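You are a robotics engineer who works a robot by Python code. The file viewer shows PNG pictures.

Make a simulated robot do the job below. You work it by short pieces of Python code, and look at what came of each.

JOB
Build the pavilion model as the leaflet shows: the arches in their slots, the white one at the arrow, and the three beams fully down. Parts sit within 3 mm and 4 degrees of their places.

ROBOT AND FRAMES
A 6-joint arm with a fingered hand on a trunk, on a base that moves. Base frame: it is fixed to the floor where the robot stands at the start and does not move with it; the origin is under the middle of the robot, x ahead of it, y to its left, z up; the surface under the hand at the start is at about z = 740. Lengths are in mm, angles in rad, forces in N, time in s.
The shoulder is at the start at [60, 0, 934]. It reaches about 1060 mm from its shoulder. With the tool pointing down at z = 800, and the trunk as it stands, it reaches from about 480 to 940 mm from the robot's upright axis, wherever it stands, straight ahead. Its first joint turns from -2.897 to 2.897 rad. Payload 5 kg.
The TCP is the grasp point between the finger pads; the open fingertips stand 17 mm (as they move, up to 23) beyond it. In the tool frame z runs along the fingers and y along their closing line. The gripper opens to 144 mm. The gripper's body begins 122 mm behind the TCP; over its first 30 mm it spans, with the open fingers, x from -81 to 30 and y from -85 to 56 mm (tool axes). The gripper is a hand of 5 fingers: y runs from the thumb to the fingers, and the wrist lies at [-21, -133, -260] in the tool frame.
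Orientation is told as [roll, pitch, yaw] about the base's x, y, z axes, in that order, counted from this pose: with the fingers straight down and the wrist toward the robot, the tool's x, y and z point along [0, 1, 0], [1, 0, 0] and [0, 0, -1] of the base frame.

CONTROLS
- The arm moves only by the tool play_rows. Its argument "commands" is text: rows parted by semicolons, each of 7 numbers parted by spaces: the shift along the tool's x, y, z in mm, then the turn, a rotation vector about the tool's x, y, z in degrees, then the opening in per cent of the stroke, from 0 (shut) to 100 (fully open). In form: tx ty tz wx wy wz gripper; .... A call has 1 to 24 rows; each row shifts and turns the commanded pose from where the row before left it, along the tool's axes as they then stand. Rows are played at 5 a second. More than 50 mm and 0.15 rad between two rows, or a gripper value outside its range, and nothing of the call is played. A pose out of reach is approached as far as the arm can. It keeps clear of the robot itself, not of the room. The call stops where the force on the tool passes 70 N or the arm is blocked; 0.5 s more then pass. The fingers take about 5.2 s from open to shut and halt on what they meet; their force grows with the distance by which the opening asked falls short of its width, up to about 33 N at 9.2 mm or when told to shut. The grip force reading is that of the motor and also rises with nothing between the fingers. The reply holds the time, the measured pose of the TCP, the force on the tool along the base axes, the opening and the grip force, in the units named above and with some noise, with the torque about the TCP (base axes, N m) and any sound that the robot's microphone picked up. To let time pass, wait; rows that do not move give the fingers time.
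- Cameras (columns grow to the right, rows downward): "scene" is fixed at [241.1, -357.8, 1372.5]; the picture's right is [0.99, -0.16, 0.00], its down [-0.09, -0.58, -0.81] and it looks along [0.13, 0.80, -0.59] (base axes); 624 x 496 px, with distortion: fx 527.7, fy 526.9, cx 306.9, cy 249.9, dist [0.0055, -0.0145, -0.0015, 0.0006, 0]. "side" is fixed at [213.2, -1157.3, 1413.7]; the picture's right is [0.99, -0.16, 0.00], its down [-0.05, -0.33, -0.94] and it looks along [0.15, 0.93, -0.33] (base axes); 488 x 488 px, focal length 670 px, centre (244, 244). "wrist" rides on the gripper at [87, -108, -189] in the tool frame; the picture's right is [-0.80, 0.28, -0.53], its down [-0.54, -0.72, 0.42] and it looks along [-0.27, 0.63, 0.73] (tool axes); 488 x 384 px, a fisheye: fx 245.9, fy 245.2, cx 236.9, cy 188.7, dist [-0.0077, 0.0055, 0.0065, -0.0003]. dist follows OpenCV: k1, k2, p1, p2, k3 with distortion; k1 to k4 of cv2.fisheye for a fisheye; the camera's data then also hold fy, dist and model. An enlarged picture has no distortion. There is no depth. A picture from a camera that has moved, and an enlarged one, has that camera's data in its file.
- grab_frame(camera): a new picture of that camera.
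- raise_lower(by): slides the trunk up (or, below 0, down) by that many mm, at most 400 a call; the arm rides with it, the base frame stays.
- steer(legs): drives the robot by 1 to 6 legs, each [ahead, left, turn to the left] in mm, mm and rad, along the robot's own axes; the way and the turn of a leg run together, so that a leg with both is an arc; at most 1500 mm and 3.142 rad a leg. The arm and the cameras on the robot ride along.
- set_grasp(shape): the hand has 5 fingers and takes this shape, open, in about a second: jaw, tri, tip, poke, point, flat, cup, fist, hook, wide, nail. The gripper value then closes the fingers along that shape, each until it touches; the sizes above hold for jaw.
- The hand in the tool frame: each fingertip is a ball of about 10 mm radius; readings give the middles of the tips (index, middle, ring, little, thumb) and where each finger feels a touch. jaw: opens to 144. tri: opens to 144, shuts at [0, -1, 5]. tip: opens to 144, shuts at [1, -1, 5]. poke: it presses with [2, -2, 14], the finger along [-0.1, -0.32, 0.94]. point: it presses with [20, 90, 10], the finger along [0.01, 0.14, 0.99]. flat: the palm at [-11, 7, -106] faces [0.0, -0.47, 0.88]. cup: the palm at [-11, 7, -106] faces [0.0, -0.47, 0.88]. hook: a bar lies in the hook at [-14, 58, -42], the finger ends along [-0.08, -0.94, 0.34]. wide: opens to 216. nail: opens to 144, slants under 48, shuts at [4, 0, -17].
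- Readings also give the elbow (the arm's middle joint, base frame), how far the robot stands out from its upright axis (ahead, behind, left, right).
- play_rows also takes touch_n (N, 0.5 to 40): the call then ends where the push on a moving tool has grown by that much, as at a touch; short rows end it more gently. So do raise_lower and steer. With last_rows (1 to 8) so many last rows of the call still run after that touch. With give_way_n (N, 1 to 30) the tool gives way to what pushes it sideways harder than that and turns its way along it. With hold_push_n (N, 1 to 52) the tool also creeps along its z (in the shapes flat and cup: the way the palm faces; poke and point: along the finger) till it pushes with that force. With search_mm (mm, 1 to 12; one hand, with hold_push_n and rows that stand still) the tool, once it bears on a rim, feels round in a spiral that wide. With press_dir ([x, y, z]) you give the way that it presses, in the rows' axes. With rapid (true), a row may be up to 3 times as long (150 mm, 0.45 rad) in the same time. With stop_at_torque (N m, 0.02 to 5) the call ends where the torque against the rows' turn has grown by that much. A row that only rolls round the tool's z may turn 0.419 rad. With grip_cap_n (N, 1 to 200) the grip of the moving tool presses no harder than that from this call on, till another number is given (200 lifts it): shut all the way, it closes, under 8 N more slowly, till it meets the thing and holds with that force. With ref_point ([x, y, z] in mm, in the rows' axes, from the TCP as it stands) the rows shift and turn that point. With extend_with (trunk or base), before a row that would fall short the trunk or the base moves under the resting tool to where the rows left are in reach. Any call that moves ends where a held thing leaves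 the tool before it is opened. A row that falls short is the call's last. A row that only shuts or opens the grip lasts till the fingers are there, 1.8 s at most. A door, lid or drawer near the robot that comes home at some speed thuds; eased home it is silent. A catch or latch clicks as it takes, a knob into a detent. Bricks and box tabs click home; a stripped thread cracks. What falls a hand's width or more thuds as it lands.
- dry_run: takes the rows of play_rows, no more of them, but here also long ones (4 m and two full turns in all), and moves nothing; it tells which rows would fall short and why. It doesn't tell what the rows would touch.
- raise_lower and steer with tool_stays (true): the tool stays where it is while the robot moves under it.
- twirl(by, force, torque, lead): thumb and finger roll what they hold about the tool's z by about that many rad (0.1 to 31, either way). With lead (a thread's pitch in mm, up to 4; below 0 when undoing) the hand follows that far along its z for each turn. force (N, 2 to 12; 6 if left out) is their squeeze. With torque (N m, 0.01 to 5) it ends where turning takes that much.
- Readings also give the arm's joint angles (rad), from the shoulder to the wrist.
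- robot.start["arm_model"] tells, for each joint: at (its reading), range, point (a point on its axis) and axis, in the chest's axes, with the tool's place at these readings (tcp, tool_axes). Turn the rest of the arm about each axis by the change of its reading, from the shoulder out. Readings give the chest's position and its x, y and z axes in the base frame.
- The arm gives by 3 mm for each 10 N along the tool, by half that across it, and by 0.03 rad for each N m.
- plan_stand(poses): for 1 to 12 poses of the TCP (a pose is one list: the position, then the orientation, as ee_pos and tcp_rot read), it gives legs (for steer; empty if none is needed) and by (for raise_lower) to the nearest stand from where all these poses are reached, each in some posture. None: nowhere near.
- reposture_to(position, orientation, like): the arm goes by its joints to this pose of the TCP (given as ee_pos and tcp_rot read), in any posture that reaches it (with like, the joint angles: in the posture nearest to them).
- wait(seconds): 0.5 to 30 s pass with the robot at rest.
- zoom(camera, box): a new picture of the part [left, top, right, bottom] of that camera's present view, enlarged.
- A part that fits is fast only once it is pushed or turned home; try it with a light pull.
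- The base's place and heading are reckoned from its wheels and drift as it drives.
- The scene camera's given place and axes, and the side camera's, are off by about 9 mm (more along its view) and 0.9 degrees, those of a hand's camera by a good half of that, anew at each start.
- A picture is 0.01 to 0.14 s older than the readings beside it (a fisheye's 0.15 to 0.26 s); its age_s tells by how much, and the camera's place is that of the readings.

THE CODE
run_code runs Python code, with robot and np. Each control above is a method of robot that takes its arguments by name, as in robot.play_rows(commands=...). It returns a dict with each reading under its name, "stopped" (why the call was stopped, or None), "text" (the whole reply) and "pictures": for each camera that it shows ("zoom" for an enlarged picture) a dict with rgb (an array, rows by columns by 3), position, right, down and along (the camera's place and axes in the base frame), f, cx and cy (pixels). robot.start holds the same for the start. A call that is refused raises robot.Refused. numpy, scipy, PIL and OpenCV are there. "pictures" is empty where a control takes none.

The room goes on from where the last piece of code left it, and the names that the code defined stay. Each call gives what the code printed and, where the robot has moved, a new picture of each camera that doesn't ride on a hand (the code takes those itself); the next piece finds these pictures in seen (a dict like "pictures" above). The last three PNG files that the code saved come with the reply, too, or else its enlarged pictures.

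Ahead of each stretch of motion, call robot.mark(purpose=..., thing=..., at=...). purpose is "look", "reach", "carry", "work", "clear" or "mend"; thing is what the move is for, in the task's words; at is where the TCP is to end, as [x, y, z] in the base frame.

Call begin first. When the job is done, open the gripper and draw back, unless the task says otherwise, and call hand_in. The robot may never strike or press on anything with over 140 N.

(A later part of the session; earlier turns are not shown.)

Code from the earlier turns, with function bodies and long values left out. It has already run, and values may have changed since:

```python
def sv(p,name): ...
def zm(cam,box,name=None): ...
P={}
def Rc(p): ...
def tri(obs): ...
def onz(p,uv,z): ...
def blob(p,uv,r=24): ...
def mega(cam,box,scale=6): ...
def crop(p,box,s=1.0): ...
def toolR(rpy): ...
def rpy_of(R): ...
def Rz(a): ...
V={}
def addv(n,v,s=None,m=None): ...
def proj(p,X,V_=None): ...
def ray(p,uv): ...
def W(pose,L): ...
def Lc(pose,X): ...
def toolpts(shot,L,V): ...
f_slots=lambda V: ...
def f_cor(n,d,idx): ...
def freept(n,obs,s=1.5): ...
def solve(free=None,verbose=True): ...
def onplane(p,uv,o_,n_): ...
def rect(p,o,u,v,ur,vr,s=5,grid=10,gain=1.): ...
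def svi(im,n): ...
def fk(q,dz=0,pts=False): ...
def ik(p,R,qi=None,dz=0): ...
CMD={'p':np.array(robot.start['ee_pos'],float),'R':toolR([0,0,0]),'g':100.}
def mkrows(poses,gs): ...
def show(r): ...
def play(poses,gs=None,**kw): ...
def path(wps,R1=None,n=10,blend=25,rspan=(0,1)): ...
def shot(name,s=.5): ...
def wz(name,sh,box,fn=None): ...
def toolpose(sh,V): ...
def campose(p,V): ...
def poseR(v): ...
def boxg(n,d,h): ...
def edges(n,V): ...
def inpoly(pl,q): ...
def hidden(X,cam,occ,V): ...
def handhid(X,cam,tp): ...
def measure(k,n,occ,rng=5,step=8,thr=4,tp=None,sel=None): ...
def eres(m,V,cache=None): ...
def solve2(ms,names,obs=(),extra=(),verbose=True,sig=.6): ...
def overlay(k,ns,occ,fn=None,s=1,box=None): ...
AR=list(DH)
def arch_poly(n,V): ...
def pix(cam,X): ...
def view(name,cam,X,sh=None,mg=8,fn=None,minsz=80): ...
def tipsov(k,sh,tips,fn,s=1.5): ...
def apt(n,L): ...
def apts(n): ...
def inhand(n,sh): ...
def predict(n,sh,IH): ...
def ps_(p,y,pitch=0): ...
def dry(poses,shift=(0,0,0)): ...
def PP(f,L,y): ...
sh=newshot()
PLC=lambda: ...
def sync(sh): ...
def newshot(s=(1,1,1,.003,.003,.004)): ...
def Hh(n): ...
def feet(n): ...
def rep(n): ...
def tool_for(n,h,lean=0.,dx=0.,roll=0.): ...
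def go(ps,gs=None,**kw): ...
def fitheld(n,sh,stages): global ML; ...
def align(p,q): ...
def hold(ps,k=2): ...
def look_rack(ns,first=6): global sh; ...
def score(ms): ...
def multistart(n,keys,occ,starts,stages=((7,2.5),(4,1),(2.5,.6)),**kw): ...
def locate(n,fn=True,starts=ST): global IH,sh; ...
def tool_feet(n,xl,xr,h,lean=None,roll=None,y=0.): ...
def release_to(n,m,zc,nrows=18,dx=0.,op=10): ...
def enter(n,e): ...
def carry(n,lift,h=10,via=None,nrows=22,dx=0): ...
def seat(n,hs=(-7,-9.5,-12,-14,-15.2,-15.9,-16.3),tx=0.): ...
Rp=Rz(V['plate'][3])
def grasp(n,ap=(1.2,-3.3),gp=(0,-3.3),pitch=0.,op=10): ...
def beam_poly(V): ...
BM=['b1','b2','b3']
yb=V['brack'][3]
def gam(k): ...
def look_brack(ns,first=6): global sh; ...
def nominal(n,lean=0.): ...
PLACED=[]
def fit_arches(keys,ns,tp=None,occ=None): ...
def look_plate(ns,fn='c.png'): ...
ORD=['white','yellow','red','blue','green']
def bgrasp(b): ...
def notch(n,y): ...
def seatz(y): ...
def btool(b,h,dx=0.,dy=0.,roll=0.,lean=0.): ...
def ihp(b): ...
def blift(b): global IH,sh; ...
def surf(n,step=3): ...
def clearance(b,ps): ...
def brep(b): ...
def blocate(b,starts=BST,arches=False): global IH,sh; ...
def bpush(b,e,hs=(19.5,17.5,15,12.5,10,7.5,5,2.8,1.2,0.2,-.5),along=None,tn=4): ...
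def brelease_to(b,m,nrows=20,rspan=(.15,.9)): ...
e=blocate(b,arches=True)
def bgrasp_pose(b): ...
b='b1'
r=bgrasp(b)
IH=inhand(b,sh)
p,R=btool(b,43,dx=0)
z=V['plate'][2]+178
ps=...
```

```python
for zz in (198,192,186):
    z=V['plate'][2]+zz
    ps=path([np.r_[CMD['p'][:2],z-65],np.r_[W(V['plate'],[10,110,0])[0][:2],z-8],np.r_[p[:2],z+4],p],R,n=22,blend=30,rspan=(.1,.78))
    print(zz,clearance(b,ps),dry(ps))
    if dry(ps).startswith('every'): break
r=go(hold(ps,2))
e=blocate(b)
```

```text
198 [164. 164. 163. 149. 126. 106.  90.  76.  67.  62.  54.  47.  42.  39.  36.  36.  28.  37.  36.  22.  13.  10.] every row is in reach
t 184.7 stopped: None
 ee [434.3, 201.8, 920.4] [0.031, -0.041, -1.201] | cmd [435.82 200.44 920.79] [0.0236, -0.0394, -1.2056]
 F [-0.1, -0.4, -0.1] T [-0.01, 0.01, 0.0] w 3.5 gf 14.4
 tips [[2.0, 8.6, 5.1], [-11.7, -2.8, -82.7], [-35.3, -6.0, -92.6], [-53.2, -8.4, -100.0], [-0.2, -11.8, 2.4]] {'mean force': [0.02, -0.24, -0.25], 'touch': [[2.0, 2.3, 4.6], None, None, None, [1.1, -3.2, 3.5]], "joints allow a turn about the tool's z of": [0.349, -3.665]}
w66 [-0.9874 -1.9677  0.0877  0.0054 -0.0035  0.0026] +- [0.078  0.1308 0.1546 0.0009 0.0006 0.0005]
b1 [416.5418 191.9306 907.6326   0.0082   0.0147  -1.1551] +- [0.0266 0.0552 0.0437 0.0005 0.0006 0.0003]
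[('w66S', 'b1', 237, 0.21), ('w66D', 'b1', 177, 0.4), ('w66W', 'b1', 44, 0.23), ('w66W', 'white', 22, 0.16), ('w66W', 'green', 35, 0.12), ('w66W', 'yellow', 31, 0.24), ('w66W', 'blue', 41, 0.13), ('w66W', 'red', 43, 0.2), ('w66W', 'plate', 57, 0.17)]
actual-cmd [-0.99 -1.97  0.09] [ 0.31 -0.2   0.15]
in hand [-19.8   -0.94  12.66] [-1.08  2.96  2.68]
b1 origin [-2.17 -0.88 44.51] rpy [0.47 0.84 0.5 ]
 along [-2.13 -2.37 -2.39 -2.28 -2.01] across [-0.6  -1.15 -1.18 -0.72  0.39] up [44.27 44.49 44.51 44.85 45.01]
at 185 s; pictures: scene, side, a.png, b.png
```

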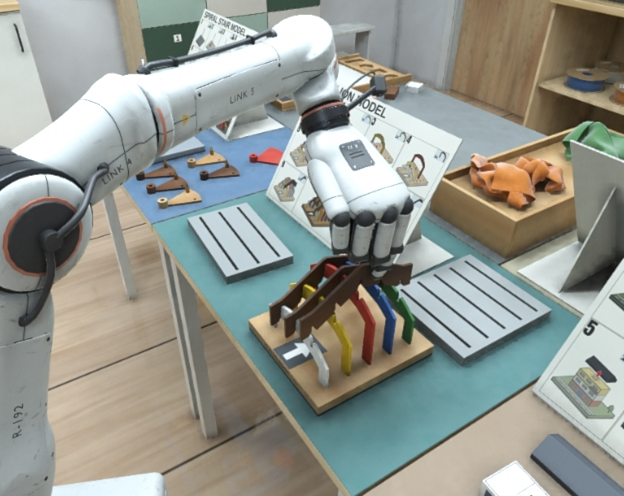

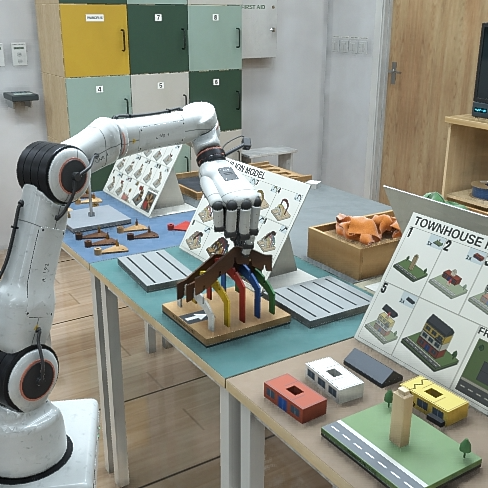

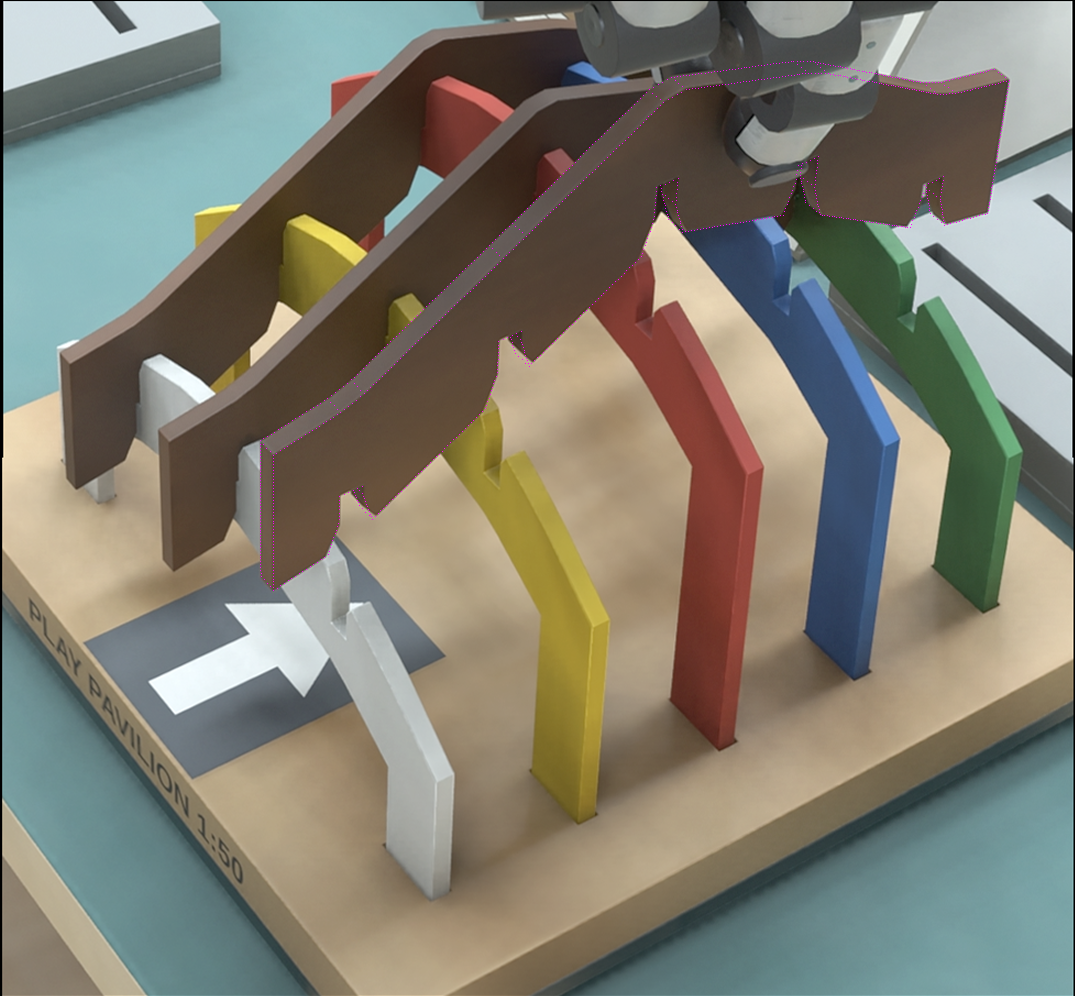

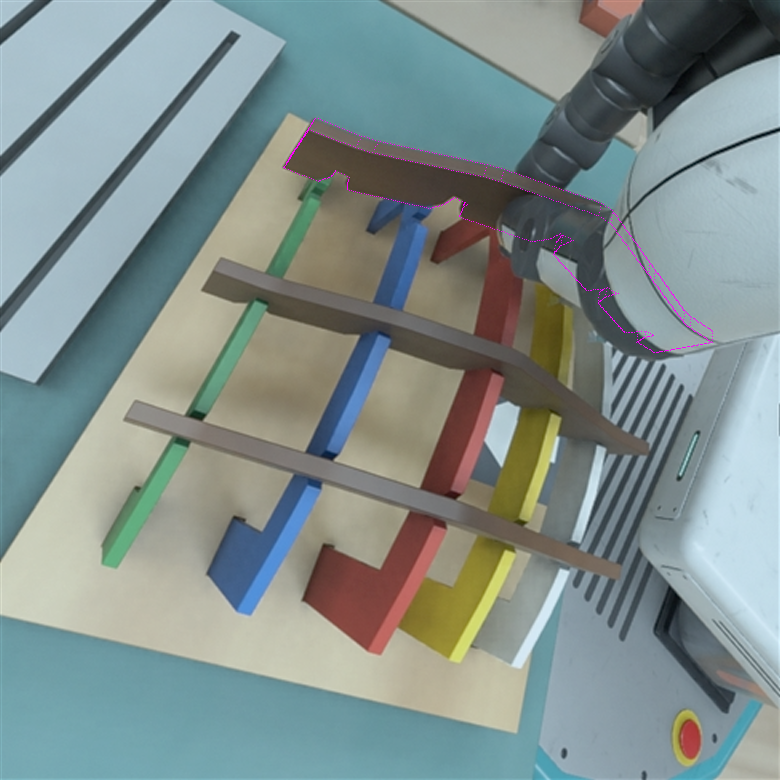

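```python
p,R=btool(b,21,dx=0,dy=0,lean=.008,roll=.002)
r=go(hold(path([p+[0,0,16],p],R,n=7,blend=6,rspan=(0,.45)),2),touch_n=3)
e=blocate(b,arches=True)
if not r['stopped'] and abs(e[:,:2]).max()<2.6:
    r=bpush(b,e,hs=(19.5,17.5,15,12.5,10,7.5,5,2.8,1.2,0.1,-.7));e=blocate(b,arches=True)
```

```text
t 186.6 stopped: None
 ee [438.0, 204.1, 897.7] [0.021, -0.049, -1.208] | cmd [436.58 200.09 897.26] [0.0229, -0.0426, -1.2117]
 F [0.0, 1.1, 0.6] T [-0.02, 0.01, 0.01] w 3.5 gf 14.8
 tips [[2.0, 8.6, 5.1], [-11.7, -2.8, -82.7], [-35.3, -6.0, -92.6], [-53.2, -8.4, -100.0], [-0.2, -11.8, 2.4]] {'mean force': [0.69, -0.27, -0.11], 'touch': [[1.5, 1.9, 5.1], None, None, None, [0.9, -2.5, 4.1]], "joints allow a turn about the tool's z of": [0.524, -3.665]}
w67 [ 0.3784  0.8135 -0.0674  0.0004 -0.0037  0.    ] +- [0.0595 0.1076 0.1202 0.0008 0.0005 0.0004]
b1 [419.1968 194.4339 883.6656  -0.0017   0.0051  -1.1615] +- [0.0269 0.0514 0.0413 0.0004 0.0006 0.0003]
[('w67S', 'b1', 228, 0.2), ('w67D', 'b1', 185, 0.39), ('w67W', 'b1', 44, 0.15), ('w67W', 'white', 21, 0.19), ('w67W', 'green', 39, 0.15), ('w67W', 'yellow', 28, 0.17), ('w67W', 'blue', 47, 0.11), ('w67W', 'red', 44, 0.25), ('w67W', 'plate', 64, 0.09)]
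actual-cmd [ 0.38  0.81 -0.07] [ 0.02 -0.21  0.  ]
in hand [-19.26  -0.77  13.  ] [-1.49  2.86  2.81]
b1 origin [ 1.26  0.37 20.47] rpy [-0.1   0.29  0.13]
 along [1.04 1.24 1.31 1.37 1.33] across [0.71 0.43 0.21 0.37 0.87] up [21.02 20.52 20.47 20.28 20.14]
t 189.4 stopped: None
 ee [436.2, 202.5, 878.3] [0.021, -0.049, -1.208] | cmd [436.06 199.95 876.  ] [0.0265, -0.0435, -1.2123]
 F [0.5, -0.5, 0.1] T [0.0, -0.03, -0.03] w 3.4 gf 14.2
 tips [[3.7, 8.7, 5.7], [-11.7, -2.8, -82.7], [-35.3, -6.0, -92.6], [-53.2, -8.4, -100.0], [1.2, -12.4, 2.5]] {'mean force': [-0.28, -0.2, 0.58], 'touch': [[1.8, 1.5, 5.7], None, None, None, [0.4, -3.1, 4.6]], "joints allow a turn about the tool's z of": [0.524, -3.665]}
w68 [-0.3648 -0.0641  0.7588  0.0003 -0.0014  0.0005] +- [0.0541 0.0926 0.1034 0.0008 0.0006 0.0004]
b1 [418.3376 193.3879 863.1077   0.0035   0.0121  -1.1632] +- [0.0295 0.0513 0.0422 0.0005 0.0007 0.0003]
[('w68S', 'b1', 189, 0.23), ('w68D', 'b1', 154, 0.36), ('w68W', 'b1', 41, 0.16), ('w68W', 'white', 20, 0.25), ('w68W', 'green', 49, 0.1), ('w68W', 'yellow', 30, 0.09), ('w68W', 'blue', 58, 0.56), ('w68W', 'red', 48, 0.54), ('w68W', 'plate', 64, 0.08)]
actual-cmd [-0.36 -0.06  0.76] [ 0.02 -0.08  0.03]
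in hand [-18.91  -0.61  13.12] [-1.28  3.27  2.7 ]
b1 origin [ 0.05 -0.25 -0.07] rpy [0.2  0.69 0.04]
 along [0.16 0.2  0.12 0.44 0.34] across [ 0.55  0.1  -0.01 -0.06  0.26] up [ 0.05 -0.15 -0.07 -0.24  0.15]
at 189 s; pictures: scene, side, a.png, b.png
```

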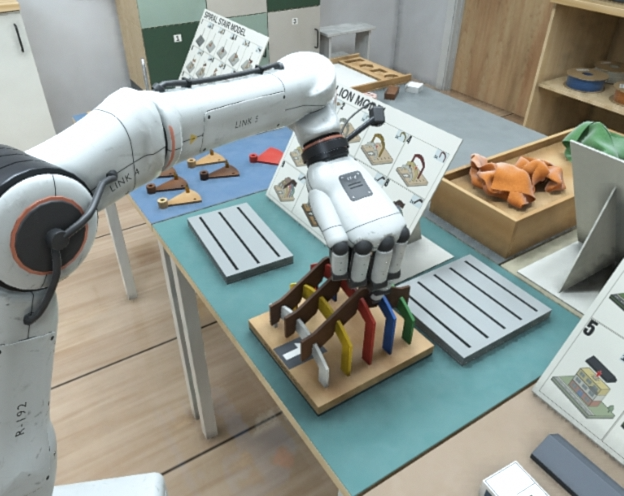

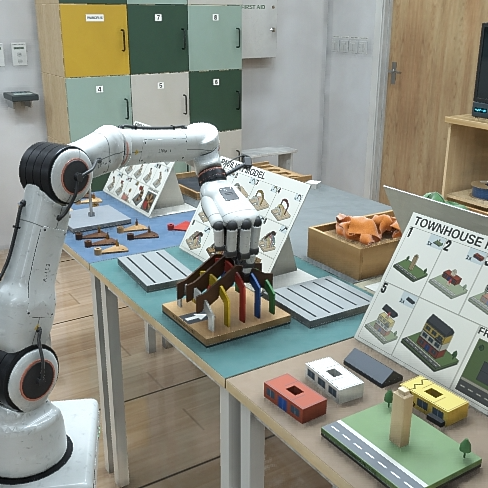

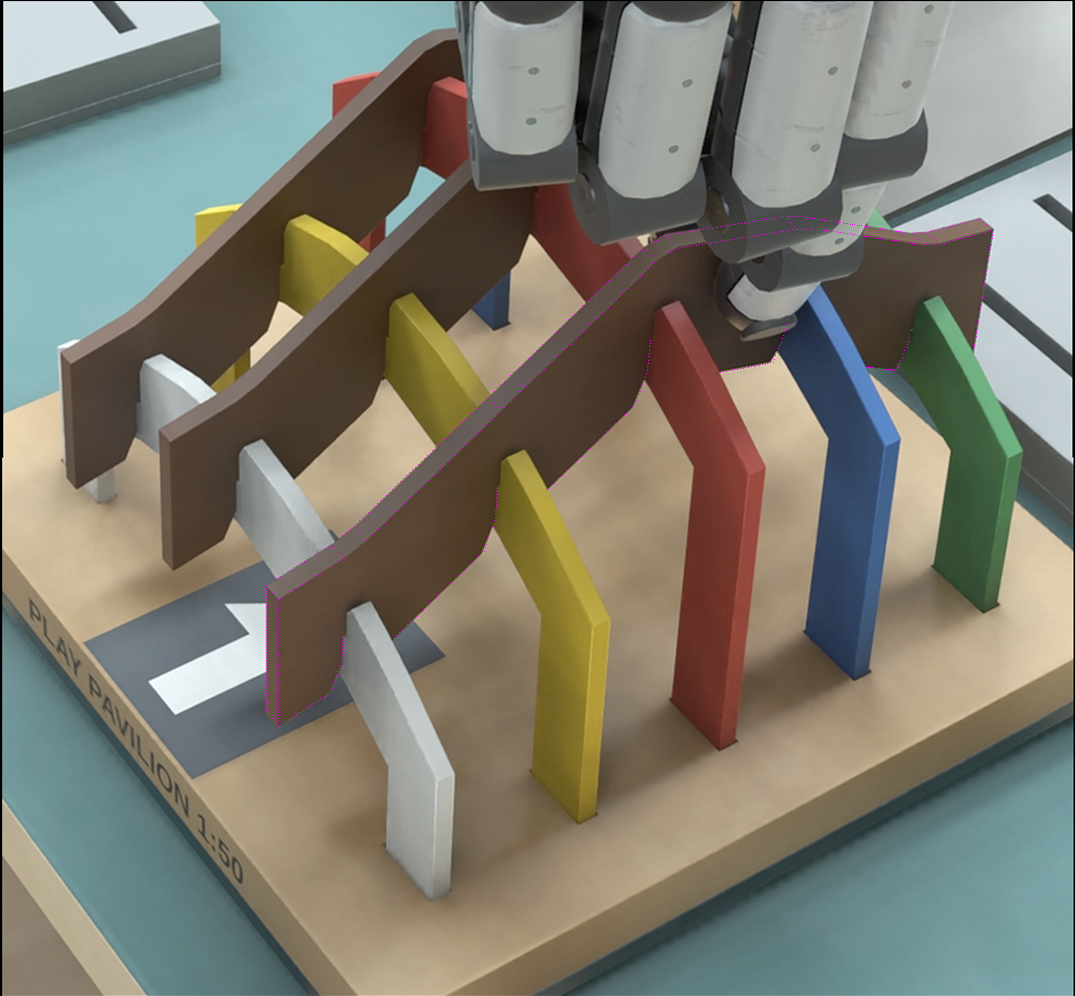

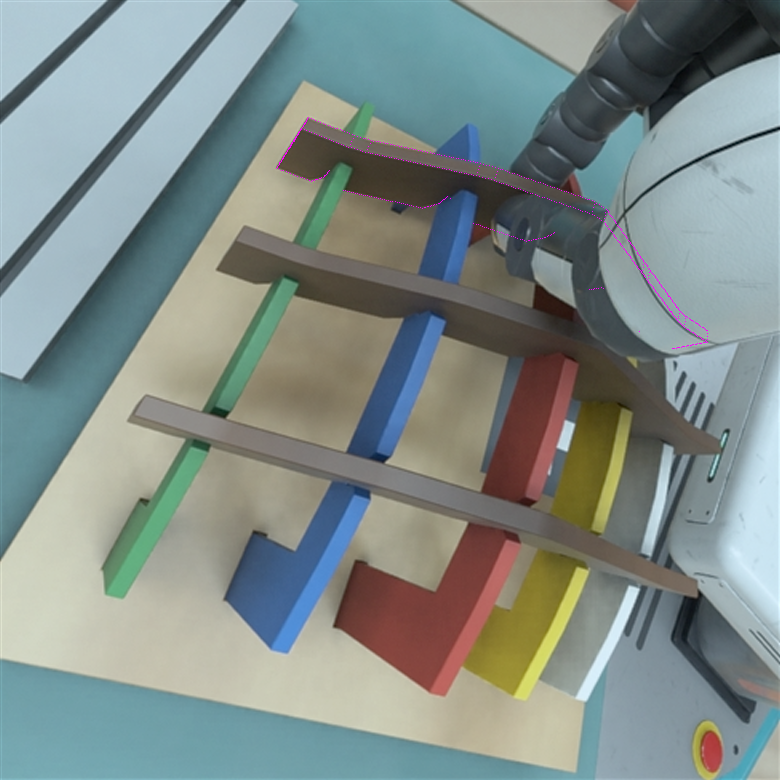

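```python
fin=W(V['plate'],[30,-50,275])[0]
robot.mark(purpose='clear',thing='third beam',at=fin.tolist())
p0=CMD['p'].copy()
r=go([(p0+Rp@d,CMD['R']) for d in np.array([[0,-.3,.3],[0,-1,1.2],[0,-1.2,5],[0,-1.2,13],[0,-1.2,25],[0,-1.5,39],[0,-2,50]])],8.8);PLACED.append(b)
ps=path([fin],toolR([0,0,-.3]),n=16,rspan=(0,1));print(dry(ps))
r=go(ps,100)
k=look_plate(ORD,fn=None)
for c in 'SD': gam(k+c)
for m in ('b3','b2','b1'):
    multistart(m,[k+'S',k+'D'],AR+BM+['plate'],[[0]*6,[0,0,2,0,0,0]],thr=2.5);brep(m)
print('plate residual px',np.median(abs(eres(measure(k+'S','plate',AR+BM,rng=5),V))))
sv(P[k+'S'],'a.png');overlay(k+'D',ORD+BM,AR+BM+['plate'],'b.png',1.6);zm('scene',[280,160,400,255],'c.png');
```

```text
t 192.1 stopped: None
 ee [436.9, 199.5, 925.4] [0.021, -0.049, -1.208] | cmd [436.49 198.04 926.76] [0.028, -0.0437, -1.2119]
 F [-1.0, 0.9, 0.7] T [0.0, 0.02, -0.03] w 12.4 gf 0.1
 tips [[0.7, 15.8, 6.0], [-13.2, -4.9, -66.7], [-35.6, -10.8, -78.7], [-50.6, -11.9, -88.2], [0.7, -18.7, 3.5]] {"joints allow a turn about the tool's z of": [0.349, -3.665]}
every row is in reach
t 195.6 stopped: None
 ee [450.4, 203.1, 1038.2] [-0.003, 0.003, -0.302] | cmd [ 448.11  199.96 1039.31] [-0.0, -0.0, -0.3]
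 F [0.3, -1.0, -0.2] T [0.02, 0.01, -0.01] w 134.6 gf 0.0
 tips [[0.9, 78.9, 4.7], [-13.2, -4.9, -66.7], [-35.6, -10.8, -78.7], [-50.6, -11.9, -88.2], [-0.1, -82.1, 3.4]] {"joints allow a turn about the tool's z of": [0.698, -2.269]}
white feet L [  0.04  -0.26 -15.47] R [  0.08  -0.26 -15.6 ] top [-0.13 -0.34 74.16] rpy [ 0.05 -0.12  0.01]
yellow feet L [  0.08  -0.09 -15.6 ] R [ -0.05  -0.09 -15.27] top [-0.11  0.17 98.26] rpy [-0.13 -0.07 -0.05]
red feet L [ -0.18  -0.35 -15.37] R [ -0.32  -0.35 -15.14] top [ -0.11  -0.13 122.43] rpy [-0.09  0.06 -0.06]
blue feet L [  0.01   0.07 -15.24] R [ -0.05   0.07 -15.18] top [ -0.31   0.13 110.48] rpy [-0.02 -0.13 -0.02]
green feet L [ -0.07  -0.04 -14.88] R [ -0.13  -0.04 -15.09] top [-0.48 -0.19 86.71] rpy [ 0.08 -0.22 -0.02]
b3 origin [-0.63  0.06  0.17] rpy [ 0.33  0.32 -0.03]
 along [-0.26 -0.44 -0.54 -0.32 -0.04] across [ 0.69  0.1   0.23 -0.02  0.37] up [-0.11  0.14  0.17  0.31  0.23]
b2 origin [-0.19  0.11  0.1 ] rpy [0.23 0.16 0.  ]
 along [ 0.11  0.01 -0.07  0.14  0.39] across [0.57 0.04 0.27 0.02 0.38] up [0.05 0.11 0.1  0.22 0.16]
b1 origin [-0.04 -0.18  0.02] rpy [ 0.18  0.28 -0.06]
 along [0.18 0.16 0.14 0.28 0.48] across [ 0.46 -0.13 -0.01 -0.28  0.06] up [0.17 0.03 0.02 0.15 0.12]
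plate residual px 0.16441151127222658
at 198 s; pictures: scene, side, a.png, b.png, c.png
```

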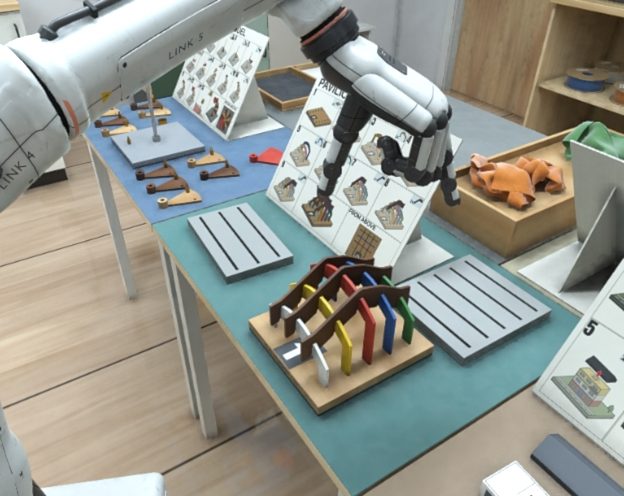

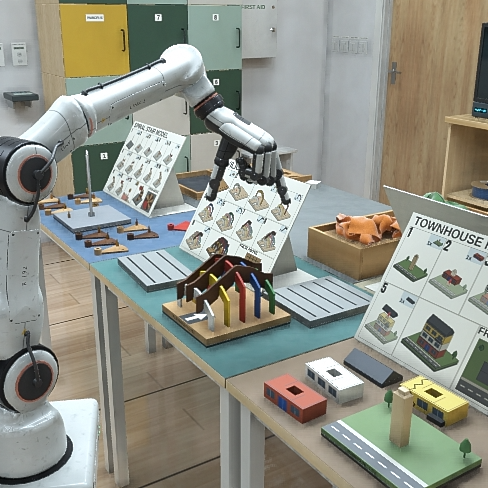

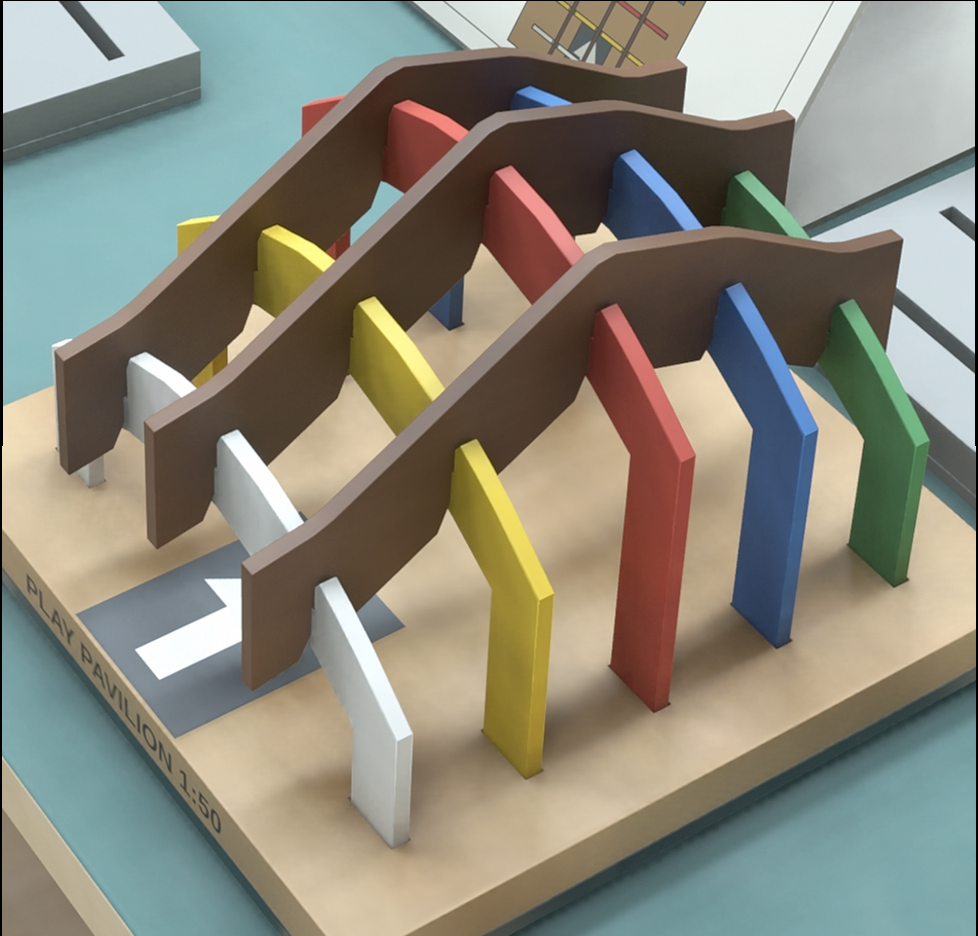

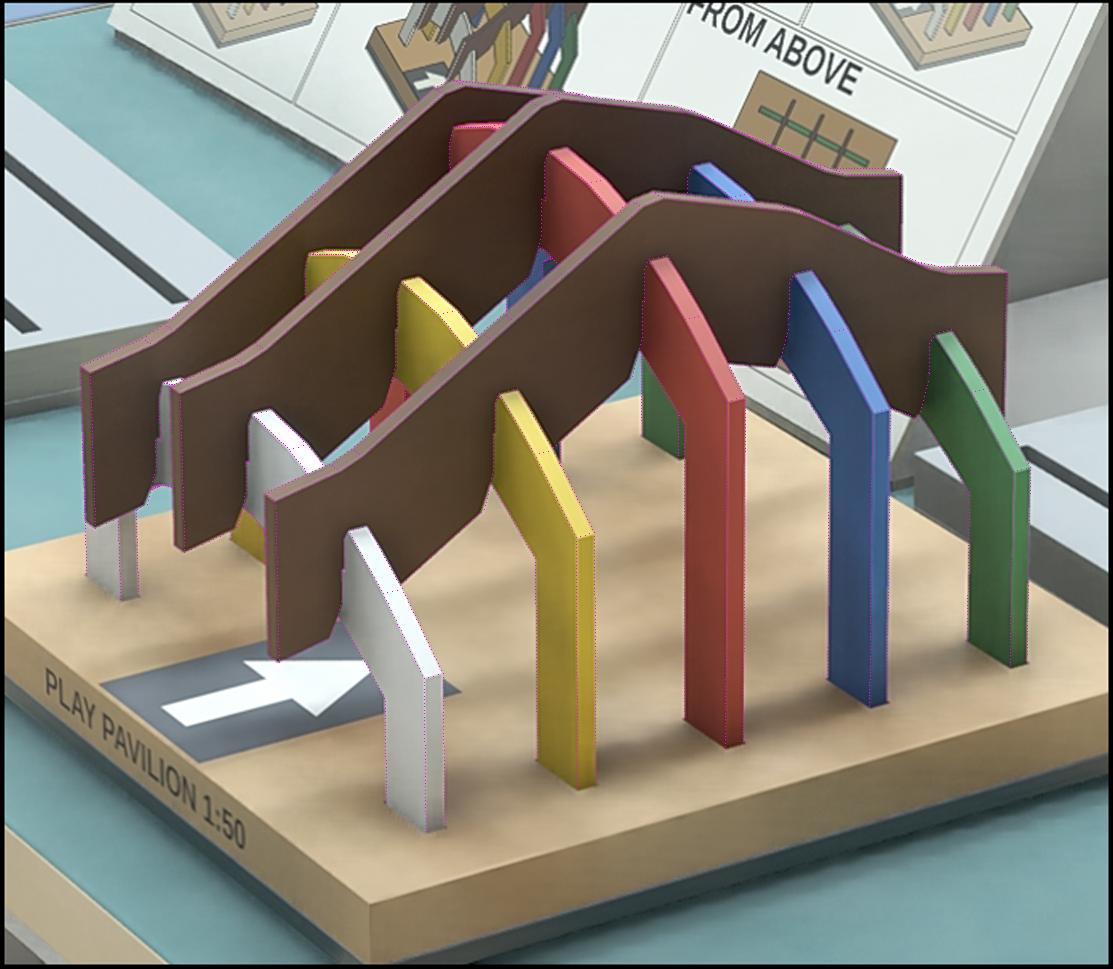

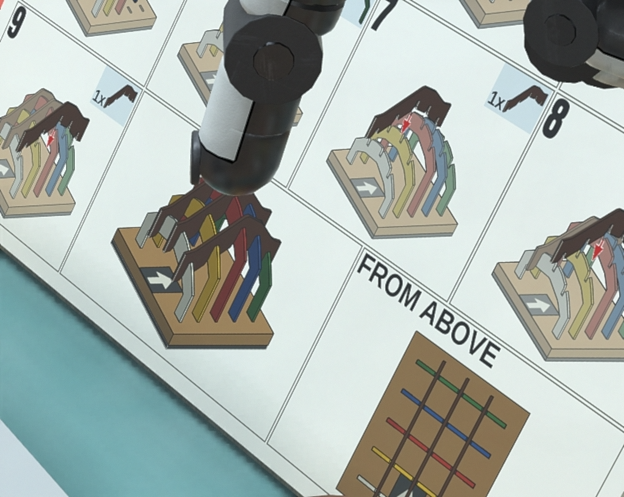

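Request:
hand_in()

```text
Handed in.
```

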